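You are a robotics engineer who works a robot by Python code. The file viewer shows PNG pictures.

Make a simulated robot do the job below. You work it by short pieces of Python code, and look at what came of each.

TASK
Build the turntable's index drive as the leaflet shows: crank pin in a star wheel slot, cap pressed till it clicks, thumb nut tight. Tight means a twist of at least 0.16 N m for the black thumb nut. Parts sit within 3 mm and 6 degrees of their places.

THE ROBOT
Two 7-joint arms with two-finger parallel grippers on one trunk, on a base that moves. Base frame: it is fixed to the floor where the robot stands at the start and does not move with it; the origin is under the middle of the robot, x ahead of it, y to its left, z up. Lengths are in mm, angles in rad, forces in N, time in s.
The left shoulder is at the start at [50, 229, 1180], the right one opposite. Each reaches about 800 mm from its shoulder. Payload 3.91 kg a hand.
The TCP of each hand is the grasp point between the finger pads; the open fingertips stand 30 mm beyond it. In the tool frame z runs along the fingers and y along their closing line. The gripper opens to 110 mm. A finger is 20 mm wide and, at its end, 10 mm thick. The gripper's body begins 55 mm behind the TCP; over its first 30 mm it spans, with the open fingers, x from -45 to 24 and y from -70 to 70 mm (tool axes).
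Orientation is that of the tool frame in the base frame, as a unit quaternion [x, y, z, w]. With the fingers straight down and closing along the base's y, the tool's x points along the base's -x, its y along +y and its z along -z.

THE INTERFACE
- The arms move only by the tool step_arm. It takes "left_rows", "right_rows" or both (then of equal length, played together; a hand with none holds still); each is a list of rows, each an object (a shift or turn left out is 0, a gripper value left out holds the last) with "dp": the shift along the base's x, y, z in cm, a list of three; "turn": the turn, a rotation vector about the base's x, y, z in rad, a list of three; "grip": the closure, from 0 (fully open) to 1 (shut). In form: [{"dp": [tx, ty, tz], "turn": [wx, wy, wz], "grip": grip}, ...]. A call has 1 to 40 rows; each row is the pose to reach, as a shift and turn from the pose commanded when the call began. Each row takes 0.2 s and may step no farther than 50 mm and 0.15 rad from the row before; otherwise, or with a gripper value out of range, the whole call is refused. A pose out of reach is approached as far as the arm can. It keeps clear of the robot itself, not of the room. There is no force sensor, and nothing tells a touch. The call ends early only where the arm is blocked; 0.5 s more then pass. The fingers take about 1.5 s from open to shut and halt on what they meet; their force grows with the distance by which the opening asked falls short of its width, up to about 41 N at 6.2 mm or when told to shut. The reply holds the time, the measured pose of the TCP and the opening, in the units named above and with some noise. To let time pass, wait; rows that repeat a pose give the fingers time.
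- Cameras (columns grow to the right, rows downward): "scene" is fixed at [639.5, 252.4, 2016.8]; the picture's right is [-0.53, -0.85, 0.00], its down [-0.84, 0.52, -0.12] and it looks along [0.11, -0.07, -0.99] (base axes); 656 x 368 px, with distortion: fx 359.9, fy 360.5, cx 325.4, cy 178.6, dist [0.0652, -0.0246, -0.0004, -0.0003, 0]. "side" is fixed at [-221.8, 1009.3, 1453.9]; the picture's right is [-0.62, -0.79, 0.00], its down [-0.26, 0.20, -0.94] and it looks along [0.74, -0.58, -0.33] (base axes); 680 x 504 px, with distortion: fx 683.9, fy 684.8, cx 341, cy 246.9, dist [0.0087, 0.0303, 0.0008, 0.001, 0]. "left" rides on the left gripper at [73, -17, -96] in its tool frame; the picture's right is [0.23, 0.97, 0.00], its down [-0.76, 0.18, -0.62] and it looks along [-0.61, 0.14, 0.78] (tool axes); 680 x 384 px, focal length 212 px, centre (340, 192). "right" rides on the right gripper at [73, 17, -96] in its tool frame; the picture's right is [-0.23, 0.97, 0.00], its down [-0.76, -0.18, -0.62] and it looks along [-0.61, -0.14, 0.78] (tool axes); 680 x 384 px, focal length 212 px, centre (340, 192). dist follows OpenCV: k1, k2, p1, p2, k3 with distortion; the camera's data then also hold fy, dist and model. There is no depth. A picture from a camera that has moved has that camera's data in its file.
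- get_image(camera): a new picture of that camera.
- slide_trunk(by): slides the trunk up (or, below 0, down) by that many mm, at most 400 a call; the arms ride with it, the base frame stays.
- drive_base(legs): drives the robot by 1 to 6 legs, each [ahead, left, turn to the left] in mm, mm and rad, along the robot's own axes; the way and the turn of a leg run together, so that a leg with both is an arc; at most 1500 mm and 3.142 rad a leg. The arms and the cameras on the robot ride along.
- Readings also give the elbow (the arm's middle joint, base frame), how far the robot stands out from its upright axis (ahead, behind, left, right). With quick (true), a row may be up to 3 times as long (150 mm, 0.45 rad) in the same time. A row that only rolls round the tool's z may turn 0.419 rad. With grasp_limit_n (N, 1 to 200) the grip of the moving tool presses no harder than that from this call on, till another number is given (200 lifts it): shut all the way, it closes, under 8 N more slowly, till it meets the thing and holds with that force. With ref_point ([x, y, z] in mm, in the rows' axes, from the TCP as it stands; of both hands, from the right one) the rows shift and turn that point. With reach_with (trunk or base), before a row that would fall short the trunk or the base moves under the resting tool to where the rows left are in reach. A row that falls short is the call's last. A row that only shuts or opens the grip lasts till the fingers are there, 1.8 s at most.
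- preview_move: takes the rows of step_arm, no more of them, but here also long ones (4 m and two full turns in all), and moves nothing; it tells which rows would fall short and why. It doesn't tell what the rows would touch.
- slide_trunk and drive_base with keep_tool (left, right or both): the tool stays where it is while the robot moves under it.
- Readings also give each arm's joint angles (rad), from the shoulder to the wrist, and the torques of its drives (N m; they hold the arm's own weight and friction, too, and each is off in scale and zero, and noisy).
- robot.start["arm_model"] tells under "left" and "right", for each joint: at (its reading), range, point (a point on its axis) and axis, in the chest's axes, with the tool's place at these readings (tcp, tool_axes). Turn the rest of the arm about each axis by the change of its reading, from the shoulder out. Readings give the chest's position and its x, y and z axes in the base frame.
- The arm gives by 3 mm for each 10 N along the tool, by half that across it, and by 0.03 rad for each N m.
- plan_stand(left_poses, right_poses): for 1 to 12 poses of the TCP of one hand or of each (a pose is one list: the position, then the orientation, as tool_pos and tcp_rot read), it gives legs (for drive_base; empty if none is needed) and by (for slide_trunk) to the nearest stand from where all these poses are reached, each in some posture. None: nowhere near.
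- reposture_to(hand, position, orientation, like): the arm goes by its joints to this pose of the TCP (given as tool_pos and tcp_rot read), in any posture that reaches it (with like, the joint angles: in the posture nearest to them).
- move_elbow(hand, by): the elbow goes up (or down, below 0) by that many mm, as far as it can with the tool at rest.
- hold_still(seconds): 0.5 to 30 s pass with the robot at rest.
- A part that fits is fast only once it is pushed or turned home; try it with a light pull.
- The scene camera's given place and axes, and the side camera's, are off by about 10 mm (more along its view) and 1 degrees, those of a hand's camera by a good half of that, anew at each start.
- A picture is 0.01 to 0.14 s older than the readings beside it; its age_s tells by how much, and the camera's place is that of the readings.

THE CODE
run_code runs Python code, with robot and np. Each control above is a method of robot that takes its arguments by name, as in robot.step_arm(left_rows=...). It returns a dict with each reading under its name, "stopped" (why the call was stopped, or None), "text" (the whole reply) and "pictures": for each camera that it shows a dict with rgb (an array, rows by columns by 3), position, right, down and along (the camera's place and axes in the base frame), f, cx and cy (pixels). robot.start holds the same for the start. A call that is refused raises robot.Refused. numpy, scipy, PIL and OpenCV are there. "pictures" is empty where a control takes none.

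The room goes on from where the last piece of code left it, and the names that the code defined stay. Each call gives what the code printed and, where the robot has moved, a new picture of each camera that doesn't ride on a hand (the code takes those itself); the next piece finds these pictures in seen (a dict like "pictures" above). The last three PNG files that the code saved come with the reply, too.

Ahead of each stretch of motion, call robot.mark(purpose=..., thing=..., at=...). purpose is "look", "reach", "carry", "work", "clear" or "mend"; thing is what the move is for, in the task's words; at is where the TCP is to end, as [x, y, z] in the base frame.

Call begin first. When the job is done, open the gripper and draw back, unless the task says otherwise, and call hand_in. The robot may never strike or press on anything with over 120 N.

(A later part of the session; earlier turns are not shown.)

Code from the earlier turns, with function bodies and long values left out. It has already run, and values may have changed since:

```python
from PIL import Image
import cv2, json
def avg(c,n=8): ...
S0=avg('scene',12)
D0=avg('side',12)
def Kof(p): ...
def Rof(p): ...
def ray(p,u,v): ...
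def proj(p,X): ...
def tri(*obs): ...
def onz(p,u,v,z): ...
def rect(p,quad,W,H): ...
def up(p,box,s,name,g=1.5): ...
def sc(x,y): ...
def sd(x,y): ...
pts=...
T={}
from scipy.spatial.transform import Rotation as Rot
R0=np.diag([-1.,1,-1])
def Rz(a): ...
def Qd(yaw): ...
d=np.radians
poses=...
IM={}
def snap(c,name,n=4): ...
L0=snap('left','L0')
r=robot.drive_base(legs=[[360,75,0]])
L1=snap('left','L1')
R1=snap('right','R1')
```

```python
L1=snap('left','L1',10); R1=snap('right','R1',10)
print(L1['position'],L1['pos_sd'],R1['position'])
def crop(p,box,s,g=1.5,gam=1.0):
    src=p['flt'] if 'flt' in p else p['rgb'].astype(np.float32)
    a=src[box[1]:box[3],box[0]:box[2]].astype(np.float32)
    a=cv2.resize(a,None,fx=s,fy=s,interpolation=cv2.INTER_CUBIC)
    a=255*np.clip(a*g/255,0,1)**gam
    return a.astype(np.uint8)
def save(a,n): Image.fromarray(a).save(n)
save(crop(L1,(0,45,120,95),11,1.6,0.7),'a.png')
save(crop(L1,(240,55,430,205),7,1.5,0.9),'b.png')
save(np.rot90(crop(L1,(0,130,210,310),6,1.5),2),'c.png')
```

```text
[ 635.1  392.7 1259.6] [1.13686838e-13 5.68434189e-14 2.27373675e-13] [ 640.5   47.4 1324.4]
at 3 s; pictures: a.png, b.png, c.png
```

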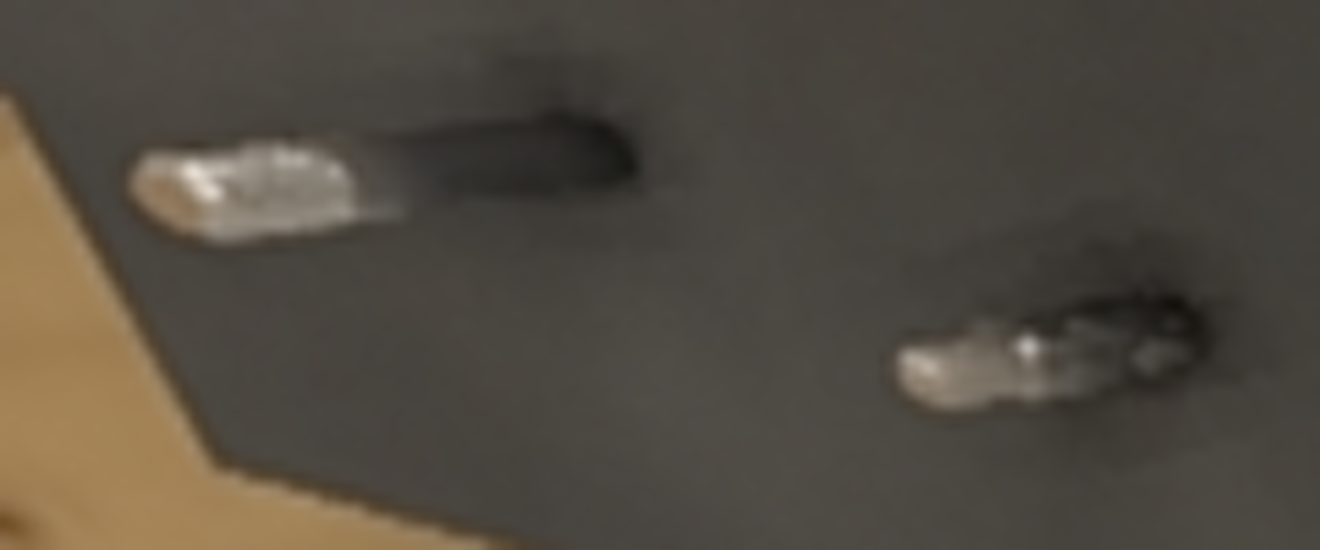

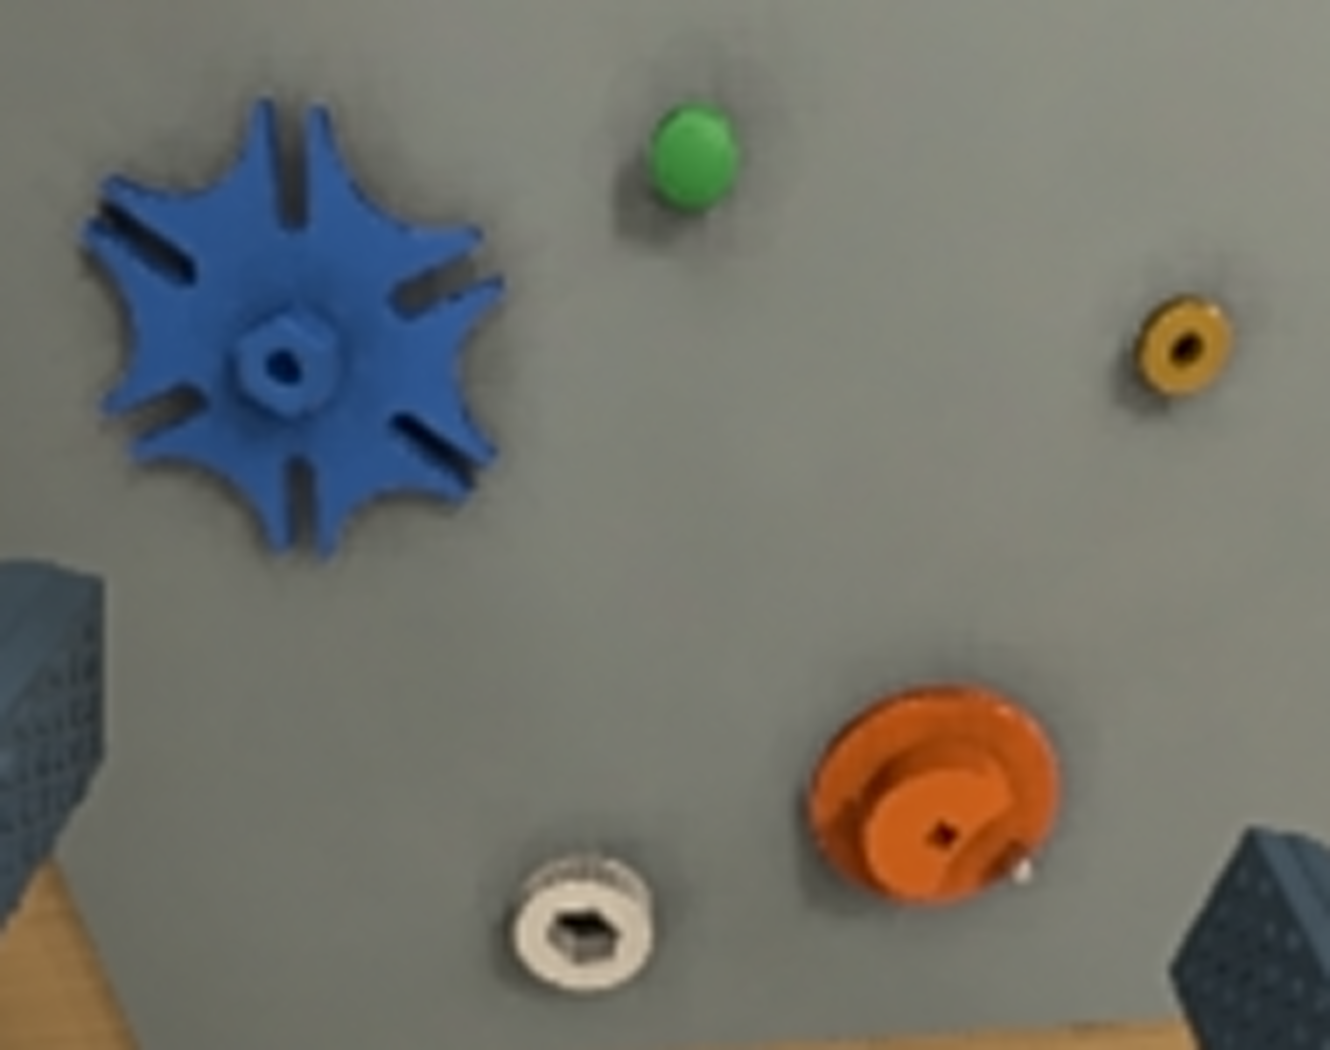

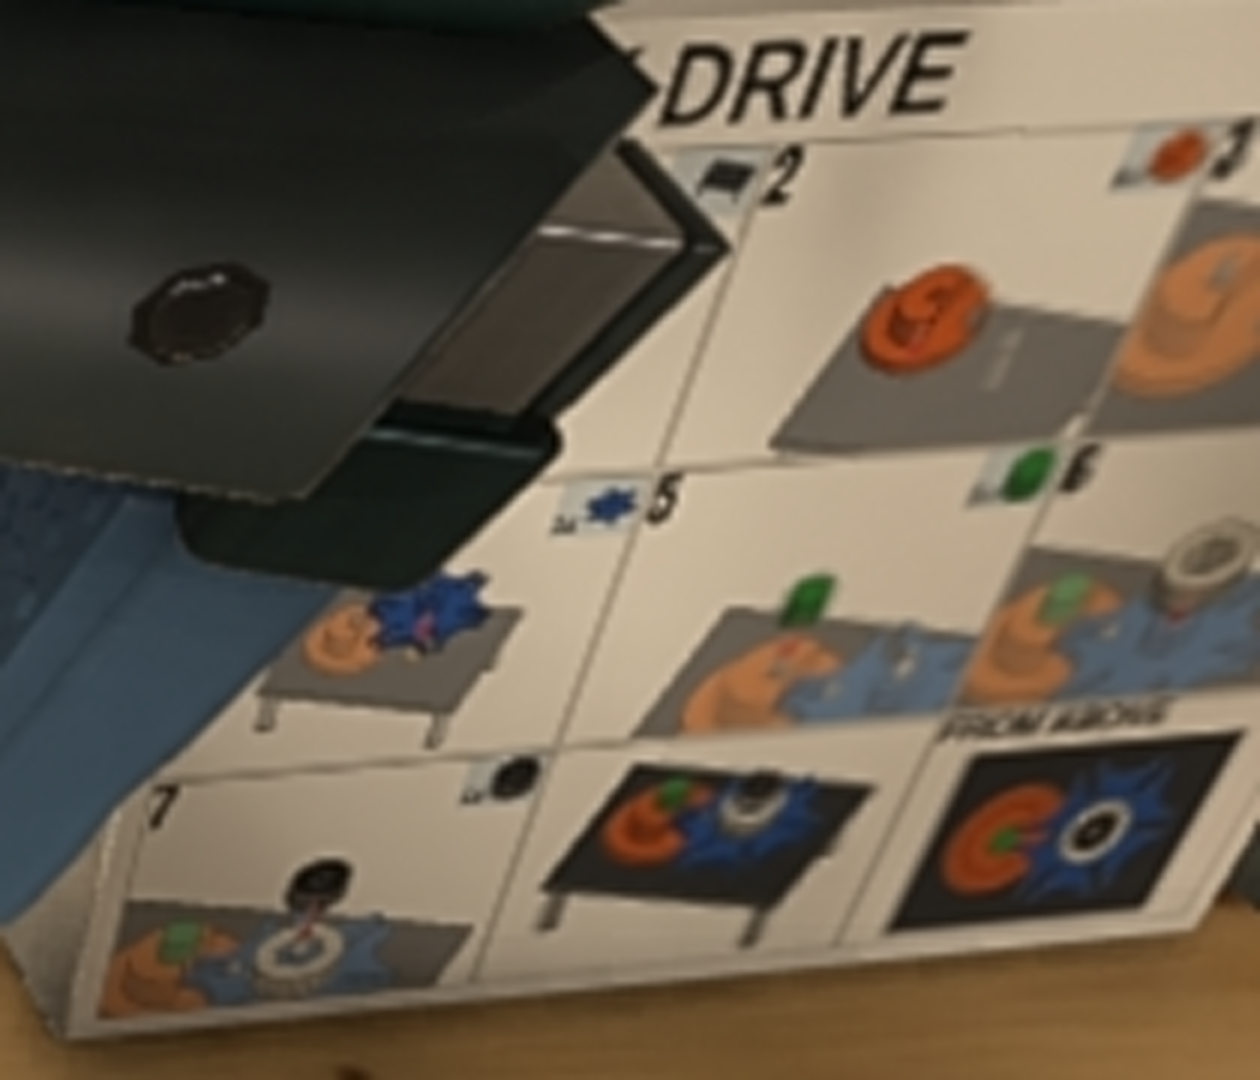

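```python
IM['S0']=S0; IM['D0']=D0; S0['cam']='scene'; D0['cam']='side'
save(crop(R1,(280,50,420,155),9,1.6,0.8),'a.png')
save(crop(R1,(440,0,660,160),6,1.4),'b.png')
save(crop(L1,(0,0,260,160),5,1.5,0.8),'c.png')
```

```text
at 3 s; pictures: a.png, b.png, c.png
```

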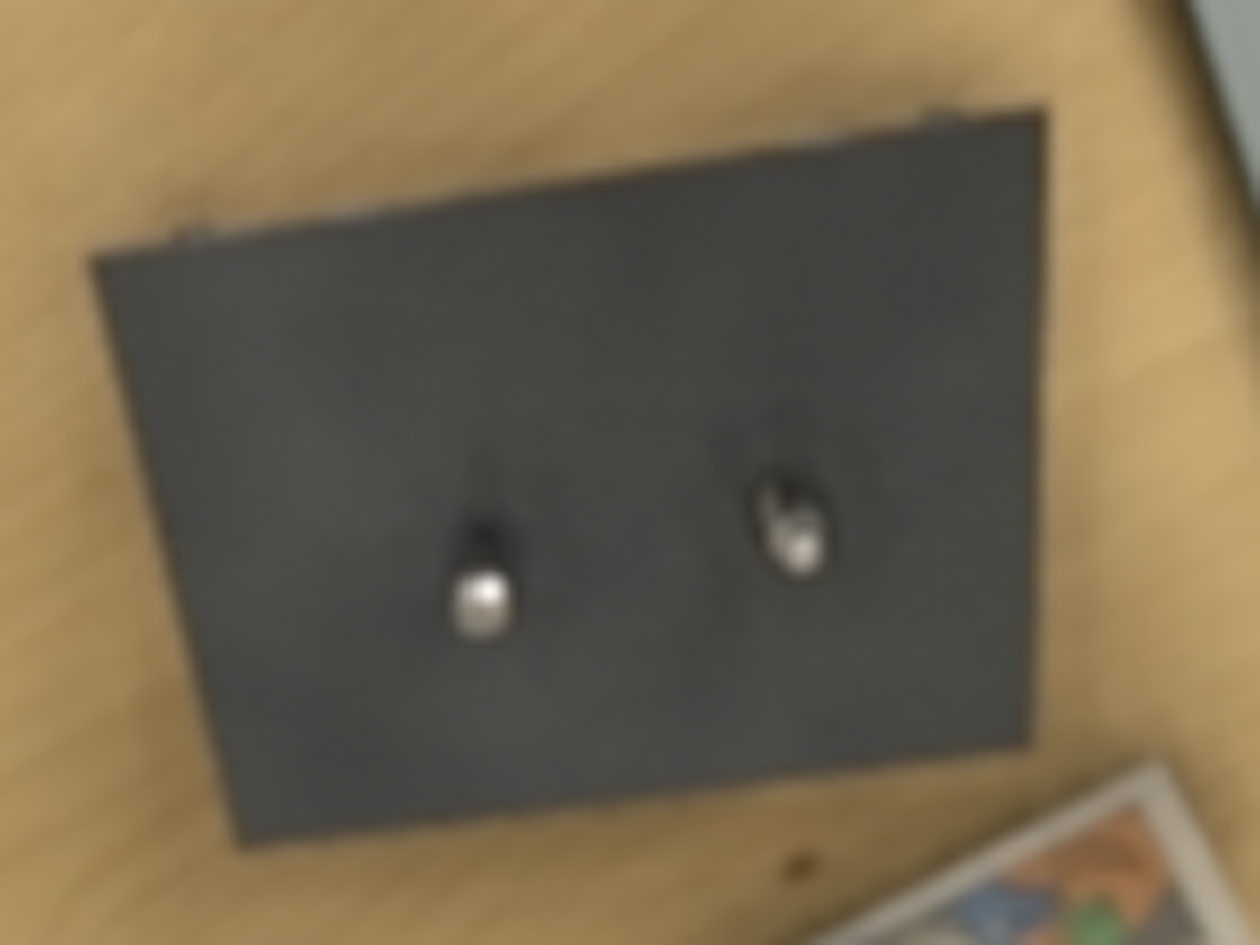

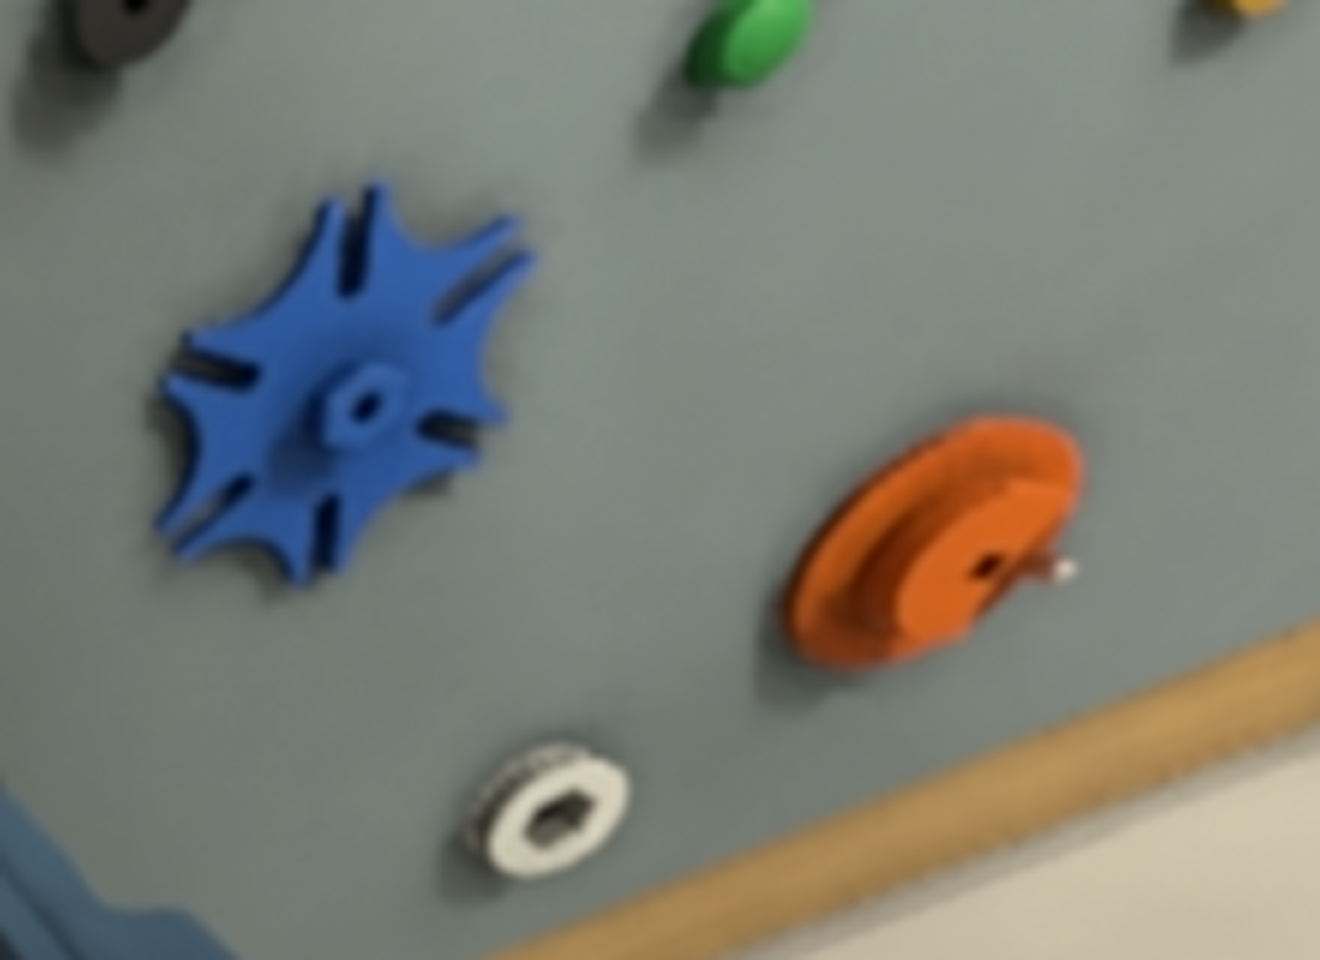

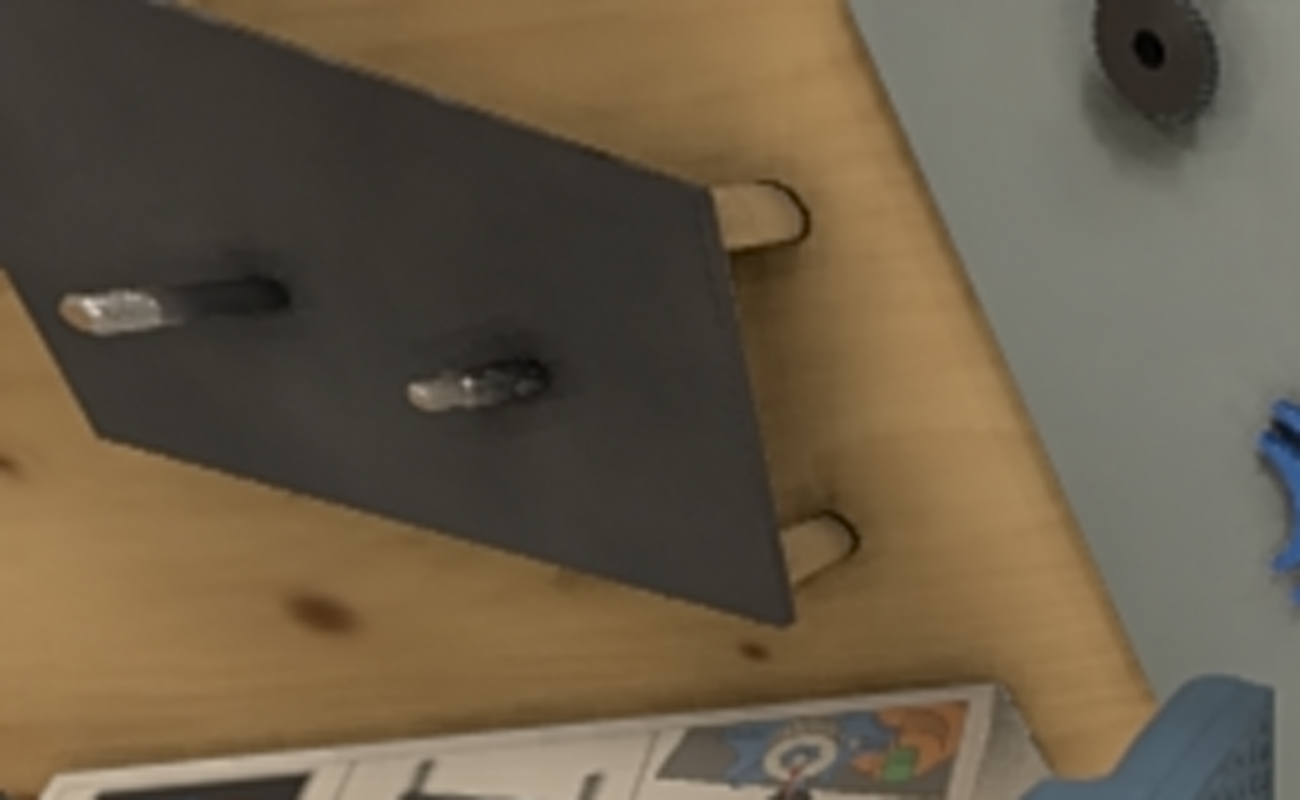

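```python
from scipy.optimize import least_squares
OBS=[]  # (image, point, u, v, sigma)
def add(img,box,s,d,sig=0.4):
    for k,(x,y) in d.items():
        OBS.append((img,k,box[0]+(x+.5)/s-.5,box[1]+(y+.5)/s-.5,sig))
add('S0',(180,140),7,dict(white=(350,231),crank=(225,479),pin=(153,497),brass=(366,788),green=(643,655),star=(736,417),nut=(1020,547)))
add('D0',(150,270),5,dict(white=(317,144),crank=(170,250),pin=(81,276),brass=(320,464),green=(668,353),star=(764,204),nut=(1108,267)))
add('S0',(320,110),12,dict(shaft=(408,538),post=(643,425),c1=(108,430),c2=(328,872),c3=(985,548),c4=(757,110),k1=(188,228)))
add('D0',(350,225),10,dict(shaft=(487,290),post=(726,192),c1=(98,410),c2=(460,605),c3=(1158,422),c4=(772,246)))
add('L1',(240,55),7,dict(white=(584,934),crank=(944,834),pin=(1021,870),brass=(1187,348),green=(696,158),star=(284,367)))
add('L1',(0,0),5,dict(nut=(1149,48),post=(75,312),shaft=(417,394),c4=(98,436),c1=(778,627),c2=(700,190),k1=(755,652),k2=(320,613)),0.6)
add('R1',(280,50),9,dict(c3=(88,258),c2=(1048,105),c1=(1032,746),c4=(240,853),post=(482,612),shaft=(802,555),k1=(797,867)))
add('R1',(440,0),6,dict(star=(366,406),crank=(987,568),pin=(1064,569),white=(559,816),green=(762,32)))
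add('R1',(0,0),2,dict(k2=(619,332)),0.6)
CAL={c:np.zeros(6) for c in ('scene','side','left','right')}
PIC={}; PTS={}
def campose(name,cal=None,pic=None):
    p=IM[name]; cal=CAL[p['cam']] if cal is None else cal
    pic=PIC.get(name,np.zeros(6)) if pic is None else pic
    Rn=Rof(p); U,_,Vt=np.linalg.svd(Rn); Rn=U@Vt
    pos=np.array(p['position'],float)+Rn.T@cal[:3]+pic[:3]
    Rc=Rot.from_rotvec(cal[3:]).as_matrix().T@Rn@Rot.from_rotvec(pic[3:]).as_matrix().T
    return pos,Rc
def projc(p,pos,Rc,X):
    c=(np.atleast_2d(X)-pos)@Rc.T; x=c[:,:2]/c[:,2:3]
    if 'dist' in p:
        k1,k2,p1,p2,k3=p['dist']; r2=(x**2).sum(1); f=1+k1*r2+k2*r2**2
        x=np.stack([x[:,0]*f+2*p1*x[:,0]*x[:,1]+p2*(r2+2*x[:,0]**2),x[:,1]*f+p1*(r2+2*x[:,1]**2)+2*p2*x[:,0]*x[:,1]],1)
    return x*[p['f'],p.get('fy',p['f'])]+[p['cx'],p['cy']]
def cp(name):
    p=dict(IM[name]); pos,Rc=campose(name); p['position']=pos; p['right'],p['down'],p['along']=Rc; return p
def BA(extra=None,verbose=True):
    names=sorted({o[1] for o in OBS if sum(1 for q in OBS if q[1]==o[1])>1}); imgs=sorted({o[0] for o in OBS if IM[o[0]]['cam'] in('left','right')})
    cams=list(CAL)
    for n in names:
        if n not in PTS: PTS[n]=tri(*[(cp(o[0]),(o[2],o[3])) for o in OBS if o[1]==n])[0]
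    x0=np.concatenate([CAL[c] for c in cams]+[PIC.get(i,np.zeros(6)) for i in imgs]+[PTS[n] for n in names])
    by={}
    for o in OBS:
        if o[1] in names: by.setdefault(o[0],[]).append(o)
    def un(x):
        cal={c:x[6*i:6*i+6] for i,c in enumerate(cams)}; k=24
        pic={c:x[k+6*i:k+6*i+6] for i,c in enumerate(imgs)}; k+=6*len(imgs)
        pts={c:x[k+3*i:k+3*i+3] for i,c in enumerate(names)}
        return cal,pic,pts
    def res(x):
        cal,pic,pts=un(x); r=[]
        for im,os in by.items():
            pos,Rc=campose(im,cal[IM[im]['cam']],pic.get(im,np.zeros(6)))
            uv=projc(IM[im],pos,Rc,np.array([pts[o[1]] for o in os]))
            r.append(((uv-np.array([o[2:4] for o in os]))/np.array([o[4] for o in os])[:,None]).ravel())
        for c in cams: r.append(cal[c]/(np.array([8,8,12,.012,.012,.012]) if c in('scene','side') else np.array([4,4,4,.007,.007,.007])))
        for i in imgs: r.append(pic[i]/np.array([.7,.7,.7,.002,.002,.002]))
        if extra: r.append(extra(cal,pic,pts))
        return np.concatenate(r)
    s=least_squares(res,x0,x_scale='jac',loss='soft_l1',f_scale=2.0)
    cal,pic,pts=un(s.x); CAL.update(cal); PIC.update(pic); PTS.update(pts)
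    sd=np.sqrt(np.diag(np.linalg.inv(s.jac.T@s.jac))); cs,ps,ts=un(sd)
    if verbose:
        for c in cams: print(c,cal[c][:3].round(1),np.degrees(cal[c][3:]).round(2),'+-',cs[c][:3].round(1),np.degrees(cs[c][3:]).round(2))
        for n in names: print(n,pts[n].round(1),'+-',ts[n].round(1))
        for im,os in by.items():
            e=projc(IM[im],*campose(im),np.array([pts[o[1]] for o in os]))-np.array([o[2:4] for o in os])
            print(im,'rms',np.sqrt((e**2).mean()).round(2),[(o[1],q.round(1).tolist()) for o,q in zip(os,e) if np.abs(q).max()>2*o[4]], PIC.get(im,np.zeros(6))[:3].round(1))
def flat(cal,pic,pts):
    z=np.array([pts[k][2] for k in('c1','c2','c3','c4')]); return np.append((z-z.mean())/0.5,(pts['k1'][2]-pts['k2'][2])/.5)
BA(flat)
v=PTS['pin']-PTS['crank']; print('pin dir',np.degrees(np.arctan2(v[1],v[0])),np.hypot(*v[:2]))
v=PTS['post']-PTS['shaft']; print('post dir',np.degrees(np.arctan2(v[1],v[0])),np.hypot(*v[:2]))
v=PTS['c3']-PTS['c2']+PTS['c4']-PTS['c1']; print('plate dir',np.degrees(np.arctan2(v[1],v[0])),np.hypot(*v[:2])/2)
```

```text
scene [ 0.5 -2.7 11.3] [-0.12 -0.05 -0.33] +- [6.2 6.4 6.4] [0.35 0.33 0.24]
side [-2.1  4.8 -2.3] [-0.68  0.33 -0.28] +- [5.4 5.9 9.5] [0.25 0.24 0.25]
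left [ 0.3  0.5 -0.9] [-0.17  0.36 -0.02] +- [3. 3. 3.] [0.3  0.24 0.23]
right [-0.6  0.6 -0.8] [-0.17 -0.14  0.09] +- [3.2 3.1 3. ] [0.3  0.26 0.24]
brass [719.1 543.9 861.7] +- [3.7 4.  4.9]
c1 [844.  115.9 897.5] +- [4.1 3.6 4.8]
c2 [714.7 129.  897.4] +- [3.5 3.4 4.7]
c3 [696.8 -61.1 897.5] +- [3.7 4.3 4.8]
c4 [827.  -73.4 897.4] +- [4.2 4.5 4.8]
crank [867.2 526.  879.4] +- [4.3 4.  5. ]
green [704.6 410.1 866.5] +- [3.6 3.4 4.8]
k1 [890.3  59.8 842.3] +- [4.5 4.  5.5]
k2 [ 911.4 -101.6  842.4] +- [5.  5.2 5.5]
nut [656.9 242.1 869.3] +- [3.5 3.3 4.8]
pin [877.2 557.3 874.1] +- [4.4 4.2 5.1]
post [767.2   4.5 946. ] +- [3.7 3.9 4.5]
shaft [773.8  68.3 935.8] +- [3.7 3.6 4.5]
star [772.5 320.2 875. ] +- [3.7 3.3 4.8]
white [937.5 426.3 869.5] +- [4.6 3.8 5.1]
S0 rms 0.27 [] [0. 0. 0.]
D0 rms 0.2 [] [0. 0. 0.]
L1 rms 0.32 [] [-0.  0.  0.]
R1 rms 0.18 [] [-0. -0.  0.]
pin dir 72.18646178762177 32.820589915601026
post dir -95.97858152402581 64.14093122388184
plate dir -95.25684761396712 190.5277029754145
at 3 s; pictures: none, as the robot has not moved
```

```python
Sc=cp('S0')
for uv in [(472,199),(520,240),(560,275),(545,122)]:
    print('floor',onz(Sc,*uv,0).round(0))
for z in (800,900,1000,1100,1200): print(z,onz(Sc,586,177,z).round(0))
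print('shelf post',onz(Sc,455,80,842).round(0))
from scipy.spatial.transform import Slerp
CMD={'left':[np.array([708.3,410.2,1164.0]),Rz(0.0014)@R0],'right':[np.array([713.,31,1230]),Rz(0.0014)@R0]}
def Rd(deg): return Rz(np.radians(deg))@R0
def Rside(a,p):
    a,p=np.radians([a,p]); z=np.array([np.cos(p)*np.cos(a),np.cos(p)*np.sin(a),-np.sin(p)]); x=np.array([np.sin(p)*np.cos(a),np.sin(p)*np.sin(a),np.cos(p)])
    return np.array([x,np.cross(z,x),z]).T
def row(h,pos,R,g=None):
    r={'dp':((np.array(pos)-CMD[h][0])/10).tolist(),'turn':Rot.from_matrix(R@CMD[h][1].T).as_rotvec().tolist()}
    if g is not None: r['grip']=float(np.clip(g,0,1))
    return r
seq=[([867,526,960],Rd(-54)),([867,526,960],Rd(-107.8)),([867,526,890],Rd(-107.8)),([820,300,1000],Rd(-10)),([780,140,1000],Rd(84)),([774,68,940],Rd(84))]
print(robot.preview_move(left_rows=[row('left',*s) for s in seq[:4]])['text'])
for a in (40,50,60):
    tp=np.array([767,4.5,935])-125*np.array([np.cos(d(a)),np.sin(d(a)),0])
    print(a,tp,np.degrees(Rot.from_matrix(Rside(a,5)@R0.T).as_rotvec()))
    print(robot.preview_move(right_rows=[row('right',tp,Rside(a,5))])['text'])
```

```text
floor [ 334. -510.    0.]
floor [  19. -602.    0.]
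floor [-236. -672.    0.]
floor [  482. -1095.     0.]
800 [ 325. -562.  800.]
900 [ 352. -494.  900.]
1000 [ 378. -427. 1000.]
1100 [ 404. -360. 1100.]
1200 [ 431. -293. 1200.]
shelf post [ 821. -366.  842.]
every row is in reach
40 [671.24444461 -75.84845121 935.        ] [  98.92464566   36.00562646 -107.95730677]
right hand would fall short: row 1 (row 1: joint 4 at its end (1 is at the shoulder); short by 105.0 mm and 0.873 rad; another posture of the arm reaches the last pose; with reach_with the robot looks for a place from which the rows are in reach)
50 [686.65154879 -91.25555539 935.        ] [  92.5898058    43.17533551 -101.04404218]
every row is in reach
60 [ 704.5        -103.75317547  935.        ] [ 86.06279725  49.68837916 -93.92106226]
every row is in reach
at 3 s; pictures: scene, side
```

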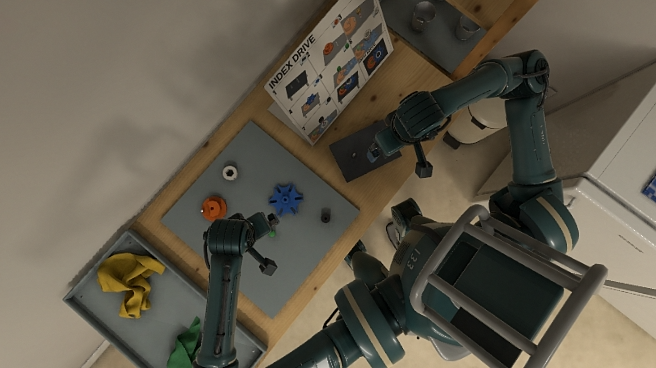

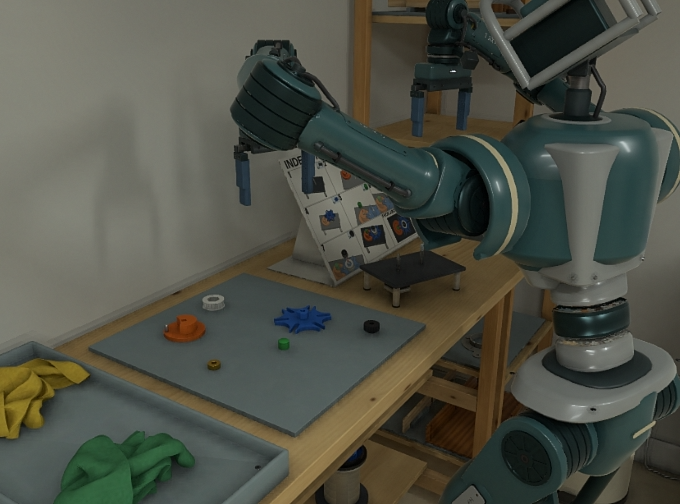

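```python
from scipy.interpolate import PchipInterpolator, CubicSpline
GR={'left':0.0,'right':0.0}; LAST={}; LOG=[]
def gof(w): return 1-w/110.
def path(h,wps,vmax=42,wmax=0.14,n=None,g=None,gspan=(0,1),nmin=2):
    """wps: list of (pos,R); smooth path through them with eased ends"""
    P_=[CMD[h][0]]+[np.array(w[0],float) for w in wps]; Rs=[CMD[h][1]]+[w[1] for w in wps]
    seg=[max(np.linalg.norm(P_[i+1]-P_[i])/vmax,Rot.from_matrix(Rs[i+1]@Rs[i].T).magnitude()/wmax,1e-3) for i in range(len(wps))]
    s=np.concatenate([[0],np.cumsum(seg)])
    fp=PchipInterpolator(s,np.array(P_)) if len(wps)>1 else (lambda t:P_[0]+(P_[1]-P_[0])*t/s[-1])
    fr=Slerp(s,Rot.from_matrix(np.array(Rs)))
    N=n or max(nmin,int(np.ceil(s[-1]))+1)
    while True:
        k=np.arange(N)+.5; ramp=min(3.,N/2); v=np.minimum(1,np.minimum(k,N-k)/ramp); t=np.cumsum(v); t=t/t[-1]*s[-1]; t=np.minimum(t,s[-1])
        ps=[np.array(fp(x)) for x in t]; rs=[fr(x).as_matrix() for x in t]
        pp=[P_[0]]+ps; rr=[Rs[0]]+rs
        ok=all(np.linalg.norm(pp[i+1]-pp[i])<=min(49,vmax*1.15) and Rot.from_matrix(rr[i+1]@rr[i].T).magnitude()<=wmax*1.05 for i in range(N))
        if ok: break
        N+=1
    out=[]
    for i in range(N):
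        gg=None
        if g is not None:
            f=np.clip(((i+1)/N-gspan[0])/(gspan[1]-gspan[0]),0,1); gg=GR[h]+(g-GR[h])*f
        out.append((ps[i],rs[i],gg))
    return out
def meas(r,h):
    return np.array(r[h+'_tool_pos']),Rot.from_quat(r[h+'_tcp_rot']).as_matrix()
def play(left=None,right=None,quiet=False,**kw):
    a={}; n=max(len(left or []),len(right or []))
    for h,p in (('left',left),('right',right)):
        if p: 
            p=list(p)+[p[-1]]*(n-len(p)); a[h+'_rows']=[row(h,*q) for q in p]
    r=robot.step_arm(**a,**kw)
    for h,p in (('left',left),('right',right)):
        if p:
            CMD[h]=[np.array(p[-1][0],float),p[-1][1]]
            for q in p:
                if q[2] is not None: GR[h]=q[2]
            mp,mR=meas(r,h)
            if not quiet: print(h,'t',r['time'],'cmd',CMD[h][0].round(1),'err',(mp-CMD[h][0]).round(1),'rot err deg',np.degrees(Rot.from_matrix(mR@CMD[h][1].T).as_rotvec()).round(2),'open',r[h+'_opening'],'\n  q',r[h+'_joint angles'],'tq',r[h+'_joint torques'],'elbow',r[h+'_elbow'],'chest',r['chest position'])
    if r['stopped']: print('STOPPED',r['stopped'],r['text'])
    LAST.clear(); LAST.update(r); LOG.append(({k:v for k,v in r.items() if k not in('pictures','text')},{h:[CMD[h][0].copy(),CMD[h][1].copy()] for h in CMD}))
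    return r
_snap=snap
def snap(c,name,n=8):
    q=_snap(c,name,n)
    if c in CMD: q['cmd']=[CMD[c][0].copy(),CMD[c][1].copy()]; q['open']=LAST.get(c+'_opening')
    return q
for n_,h in (('L1','left'),('R1','right')): IM[n_]['cmd']=[CMD[h][0].copy(),CMD[h][1].copy()]
a=55; tp=np.array([767,4.5,937])-128*np.array([np.cos(d(a)),np.sin(d(a)),0])
pr=path('right',[(tp,Rside(a,6))])
pl=path('left',[([867,526,945],Rd(-107.8))],n=len(pr),g=gof(72))
print(len(pl),len(pr))
pv=robot.preview_move(left_rows=[row('left',*q) for q in pl],right_rows=[row('right',*q) for q in pr]); print(pv['text'])
if 'every row is in reach' in pv['text']:
    robot.mark(purpose='reach',thing='crank',at=[867,526,945])
    r=play(pl,pr)
    L2=snap('left','L2'); R2=snap('right','R2')
    save(crop(L2,(0,0,680,384),2,1.3),'a.png'); save(crop(R2,(0,0,680,384),2,1.3),'b.png')
```

```text
20 20
every row is in reach
left t 7.5 cmd [867. 526. 945.] err [ 0.6  2.9 -0.1] rot err deg [ 0.09  0.07 -0.18] open 71.9 
  q [-1.072, 2.224, 0.56, 1.304, 2.063, -1.112, -1.77] tq [7.63, 2.86, 5.19, -2.93, 0.02, -0.07, -0.08] elbow [594.7, 542.5, 1259.7] chest [363.0, 72.6, 1180.5]
right t 7.5 cmd [ 693.6 -100.4  937. ] err [-0.5 -1.   0.8] rot err deg [ 0.06  0.06 -0.28] open 110.1 
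  q [-0.208, 1.349, -0.634, 2.253, 0.681, 0.344, -3.03] tq [3.57, 7.77, 3.1, 4.19, 0.09, 0.89, 0.0] elbow [412.8, -456.4, 1098.0] chest [363.0, 72.6, 1180.5]
at 8 s; pictures: scene, side, a.png, b.png
```

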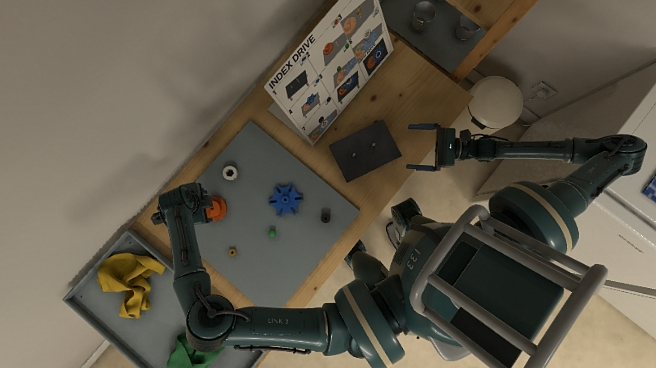

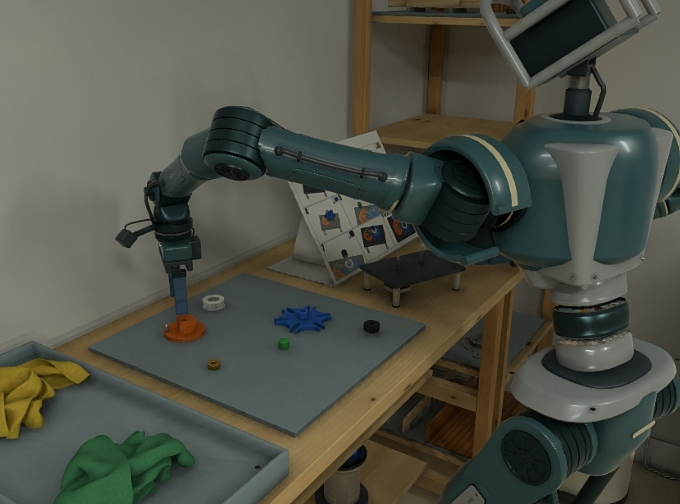

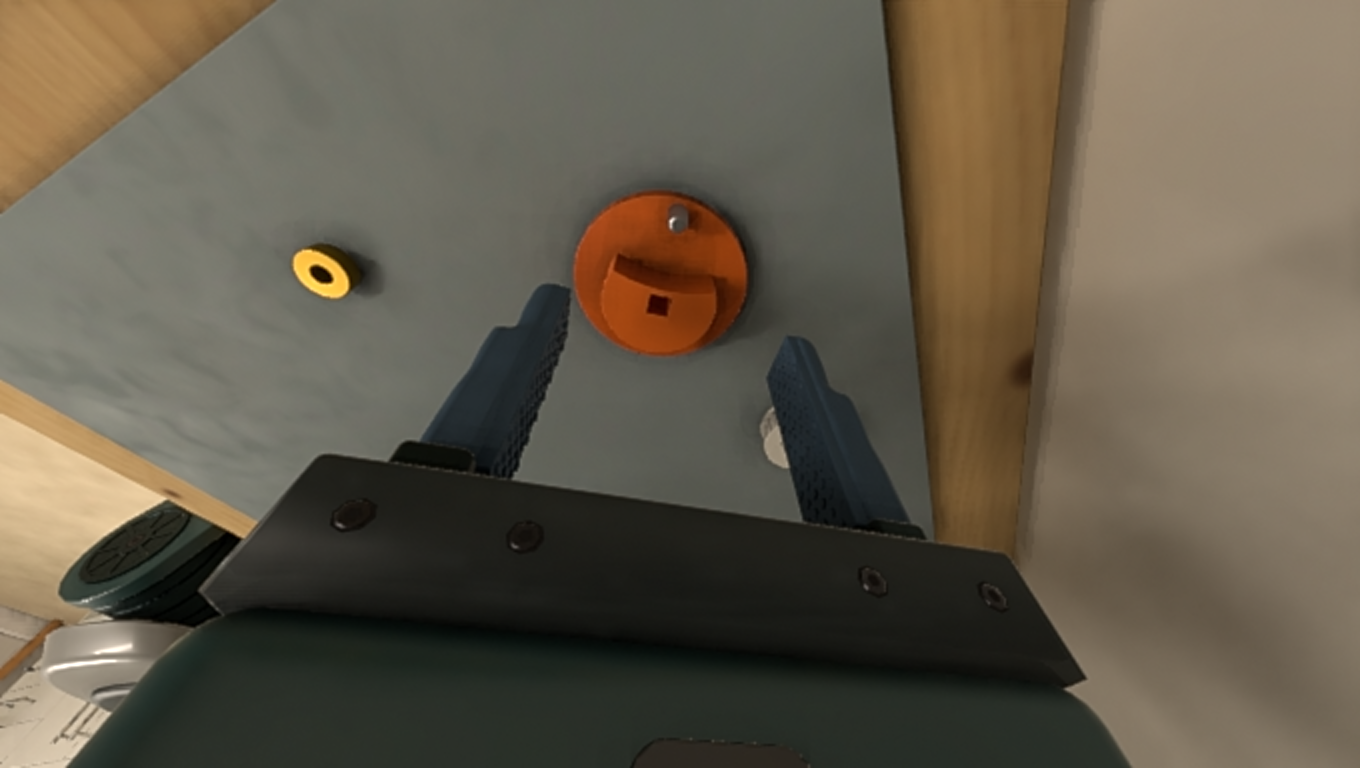

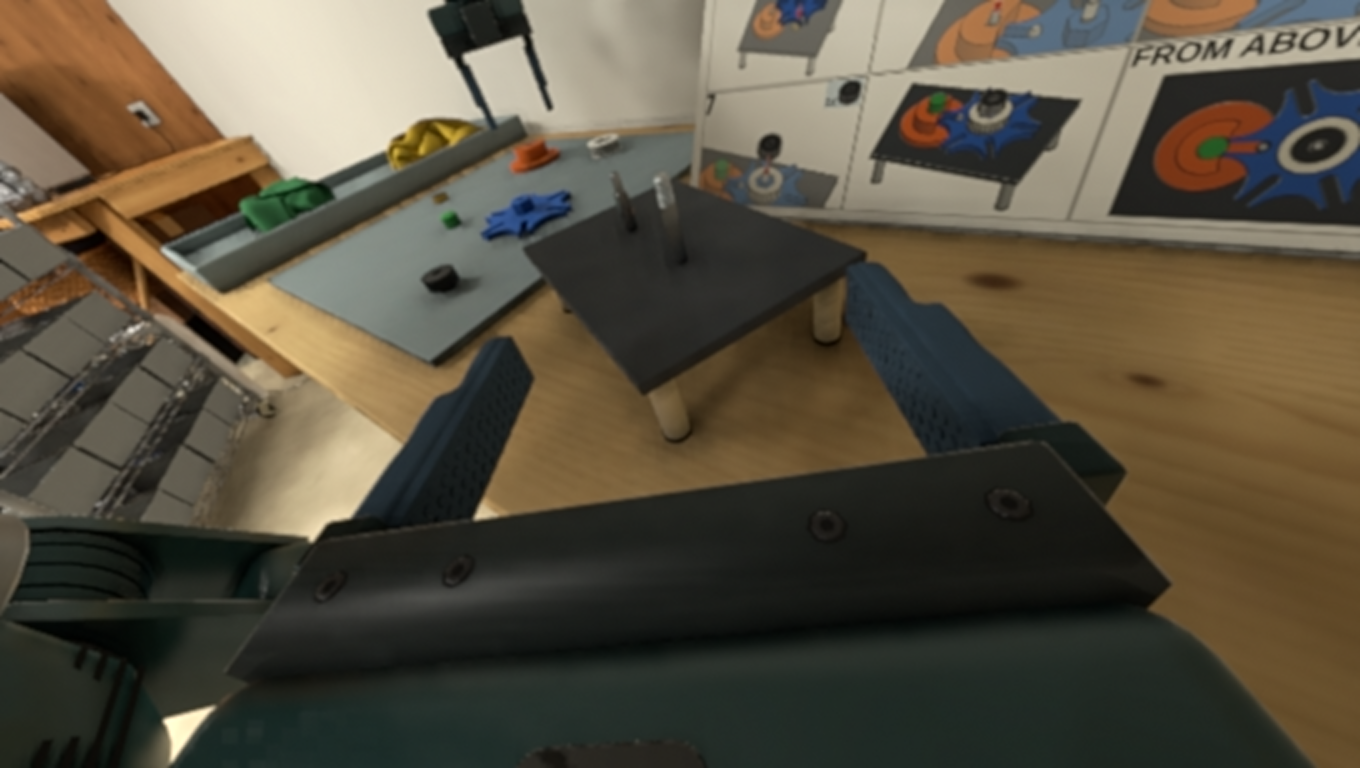

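```python
print(L2['position'],LAST['left_tool_pos'], L2['position']-CMD['left'][1]@np.array([73,-17,-96]))
print(R2['position'],LAST['right_tool_pos'], R2['position']-CMD['right'][1]@np.array([73,17,-96]))
save(crop(L2,(270,85,410,200),9,1.6,0.8),'a.png')
save(crop(R2,(205,60,445,230),6,1.6,0.8),'b.png')
save(crop(R2,(340,0,680,130),4,1.5,0.9),'c.png')
```

```text
[ 873.   600.9 1039.9] [867.6, 528.9, 944.9] [866.87044241 526.19773415 943.9       ]
[ 655.9 -182.5 1020.4] [693.1, -101.4, 937.8] [ 692.35939078 -100.79199821  937.76516916]
at 8 s; pictures: a.png, b.png, c.png
```

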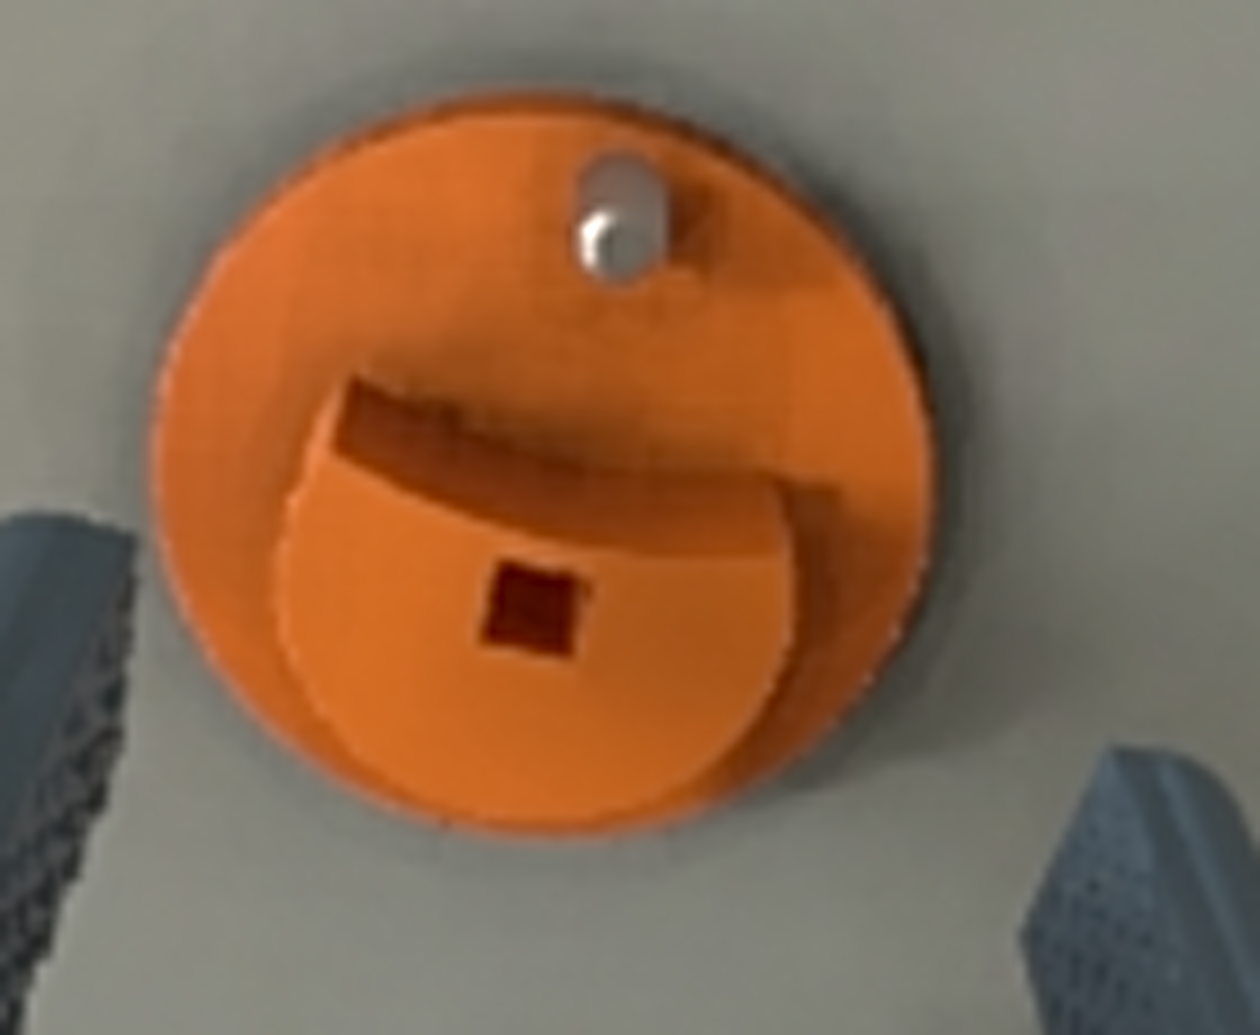

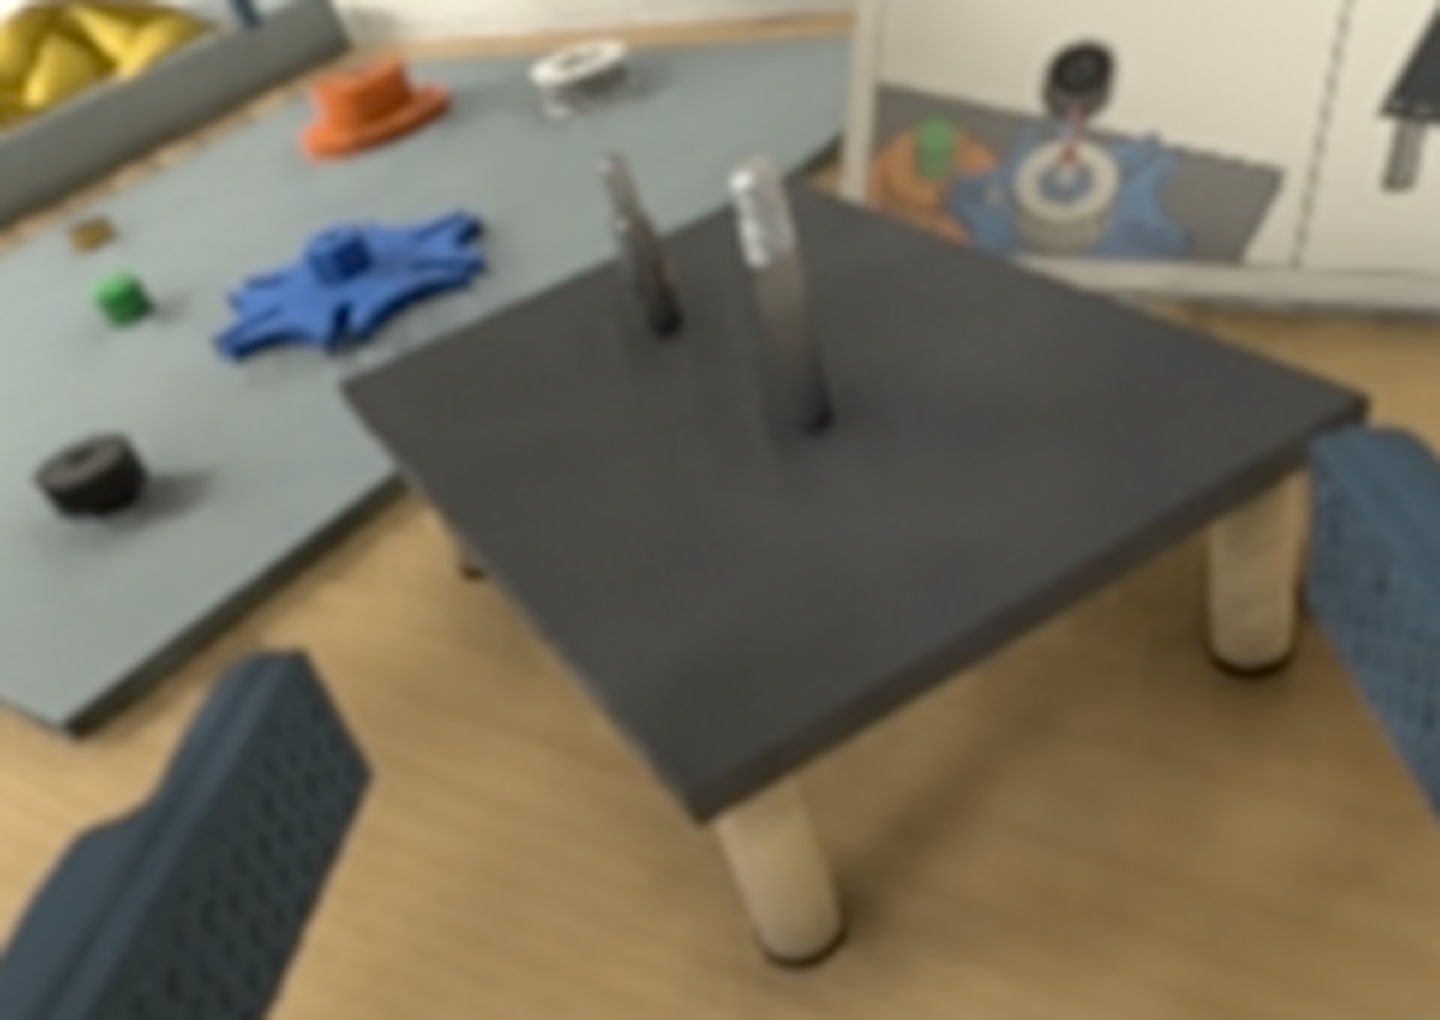

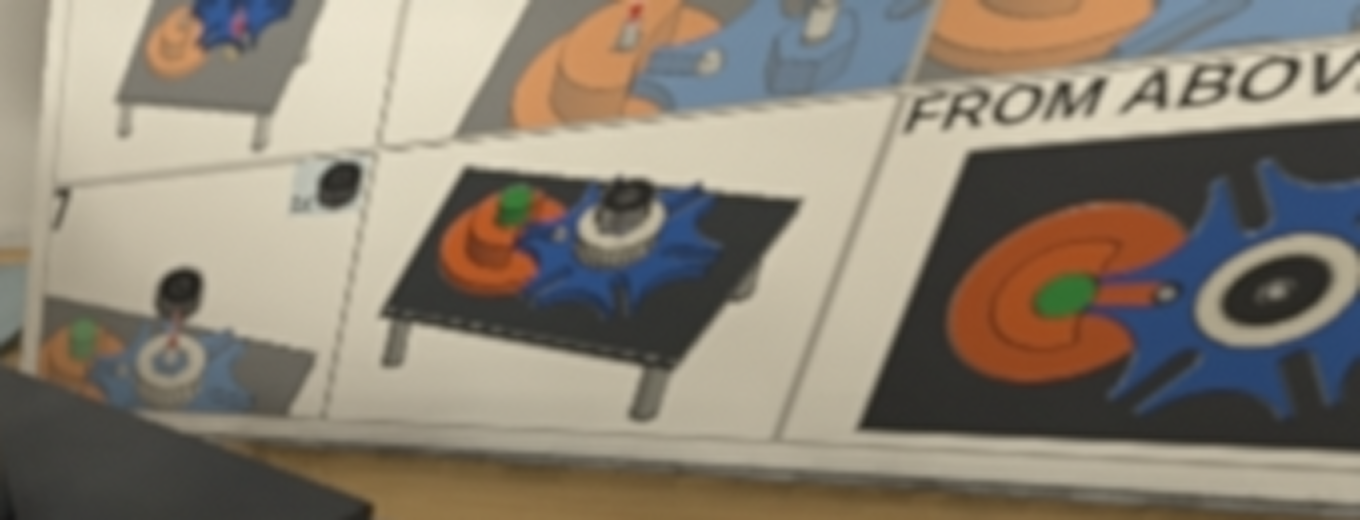

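```python
def HE(h):
    s=-1 if h=='left' else 1
    return np.array([73,17*s,-96.])
# nominal camera axes and place in the tool frame, from the given data
NOM={}
for h,ims in (('left',['L1','L2']),('right',['R1','R2'])):
    s=-1 if h=='left' else 1
    al=np.array([-0.607,-0.141*s,0.782]); al/=np.linalg.norm(al); ri=np.cross([0,0,1.],al)*-1; ri/=np.linalg.norm(ri); dn=np.cross(al,ri)
    NOM[h]=np.array([ri,dn,al]); print(h,NOM[h].round(3))
    for i in ims: print('  rot diff',np.degrees(Rot.from_matrix(Rof(IM[i]).T@NOM[h]@IM[i]['cmd'][1].T).as_rotvec()).round(2))
def camtool(h,cal=None):
    cal=CAL[h] if cal is None else cal
    return HE(h)+NOM[h].T@cal[:3], Rot.from_rotvec(cal[3:]).as_matrix().T@NOM[h]
def toolpose(name,pic=None):
    pic=PIC.get(name,np.zeros(6)) if pic is None else pic
    c=IM[name]['cmd']; return c[0]+pic[:3], Rot.from_rotvec(pic[3:]).as_matrix()@c[1]
_campose=campose
def campose(name,cal=None,pic=None):
    p=IM[name]
    if p['cam'] in('scene','side'): return _campose(name,cal,pic)
    t,R=toolpose(name,pic); c,Rc=camtool(p['cam'],cal)
    return t+R@c, Rc@R.T
add('L2',(270,85),9,dict(crank=(535,609),pin=(617,247)),0.25)
add('L2',(0,0),2,dict(brass=(320.5,273.5)),0.4)
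add('R2',(205,60),6,dict(c2=(339,383),c3=(695,797),c4=(1368,399),c1=(786,176),post=(750,166),shaft=(608,160),nut=(86,457),green=(118,285),star=(334,241),white=(578,62),crank=(357,70),m2=(68,720)),0.5)
add('R2',(0,0),2,dict(k2=(993,281),k3=(1146,380),m3=(271,282)),0.6)
add('R1',(0,0),2,dict(k3=(548.5,321)),0.6)
add('S0',(0,0),2,dict(k2=(747,196),k3=(801,190),m2=(719.5,422),m3=(545,637),m4=(322,438),m1=(501,240),k4=(412,289)),0.5)
add('D0',(0,0),2,dict(m2=(851,648),m3=(592,865),m4=(178,693),m1=(487,546),k4=(352,585)),0.6)
add('L1',(0,0),2,dict(m1=(526,420),k4=(647,439)),0.6)
add('L2',(0,0),2,dict(k4=(1025,368)),2.0)
save(crop(L2,(235,125,435,250),7,2.2,0.8),'a.png')
save(crop(L1,(200,120,460,240),5,2.2,0.8),'b.png')
BA(flat)
```

```text
left [[ 0.226  0.974 -0.   ]
 [-0.762  0.177 -0.623]
 [-0.607  0.141  0.782]]
  rot diff [ 0.07 -0.   -0.12]
  rot diff [ 0.15  0.06 -0.28]
right [[-0.226  0.974 -0.   ]
 [-0.762 -0.177 -0.623]
 [-0.607 -0.141  0.782]]
  rot diff [ 0.06  0.01 -0.15]
  rot diff [ 0.21  0.17 -0.29]
scene [ 1.6 -1.3 18.2] [-0.23 -0.04 -0.67] +- [5.3 5.5 4. ] [0.28 0.26 0.16]
side [ 3.2  1.9 11.7] [-0.63  0.21 -0.4 ] +- [3.9 4.5 4.5] [0.18 0.17 0.16]
left [-0.3 -2.2 -5. ] [-0.19  0.43 -0.18] +- [1.1 1.7 2.2] [0.23 0.17 0.18]
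right [-0.  -0.1 -2.2] [-0.09  0.11 -0.04] +- [1.3 1.2 2.1] [0.16 0.11 0.17]
brass [713.  540.1 869.7] +- [1.1 1.1 1.8]
c1 [838.5 118.6 905. ] +- [1.1 0.9 1.5]
c2 [711.2 130.6 904.8] +- [1.1 0.8 1.5]
c3 [695.1 -57.9 904.6] +- [1.4 1.1 1.5]
c4 [822.7 -68.7 904.5] +- [1.4 1.2 1.5]
crank [858.6 523.2 887.4] +- [0.9 1.  1.8]
green [699.5 408.1 874.5] +- [1.  0.9 1.7]
k1 [884.5  63.5 851.2] +- [1.4 1.1 1.6]
k2 [906.7 -95.8 851.3] +- [1.7 1.4 1.6]
k3 [ 869.8 -177.4  851.5] +- [2.2 1.5 2. ]
k4 [1055.   448.6  852.9] +- [2.  1.4 2.5]
m1 [1048.7  286.5  860.1] +- [2.2 1.5 2.5]
m2 [615.6 138.1 859.9] +- [1.4 1.3 1.7]
m3 [480.1 533.  858.2] +- [1.6 1.8 2.1]
m4 [917.1 680.2 858.4] +- [2.1 1.7 2.5]
nut [653.4 242.4 877.6] +- [1.1 1.  1.6]
pin [868.4 553.4 882.6] +- [0.9 1.1 1.9]
post [764.2   7.2 952.4] +- [1.2 1.  1.5]
shaft [769.8  70.9 942.6] +- [1.1 0.9 1.5]
star [767.  319.7 882.2] +- [0.9 0.8 1.6]
white [928.8 425.1 877.2] +- [1.1 1.  1.8]
S0 rms 0.27 [('post', [0.5, -1.1])] [0. 0. 0.]
D0 rms 0.19 [] [0. 0. 0.]
L1 rms 0.3 [] [ 0.  -0.   0.2]
R1 rms 0.26 [] [ 0.1  0.1 -0.2]
L2 rms 0.52 [] [ 0.   0.1 -0.1]
R2 rms 0.27 [] [-0.2 -0.1  0.2]
at 8 s; pictures: a.png, b.png
```

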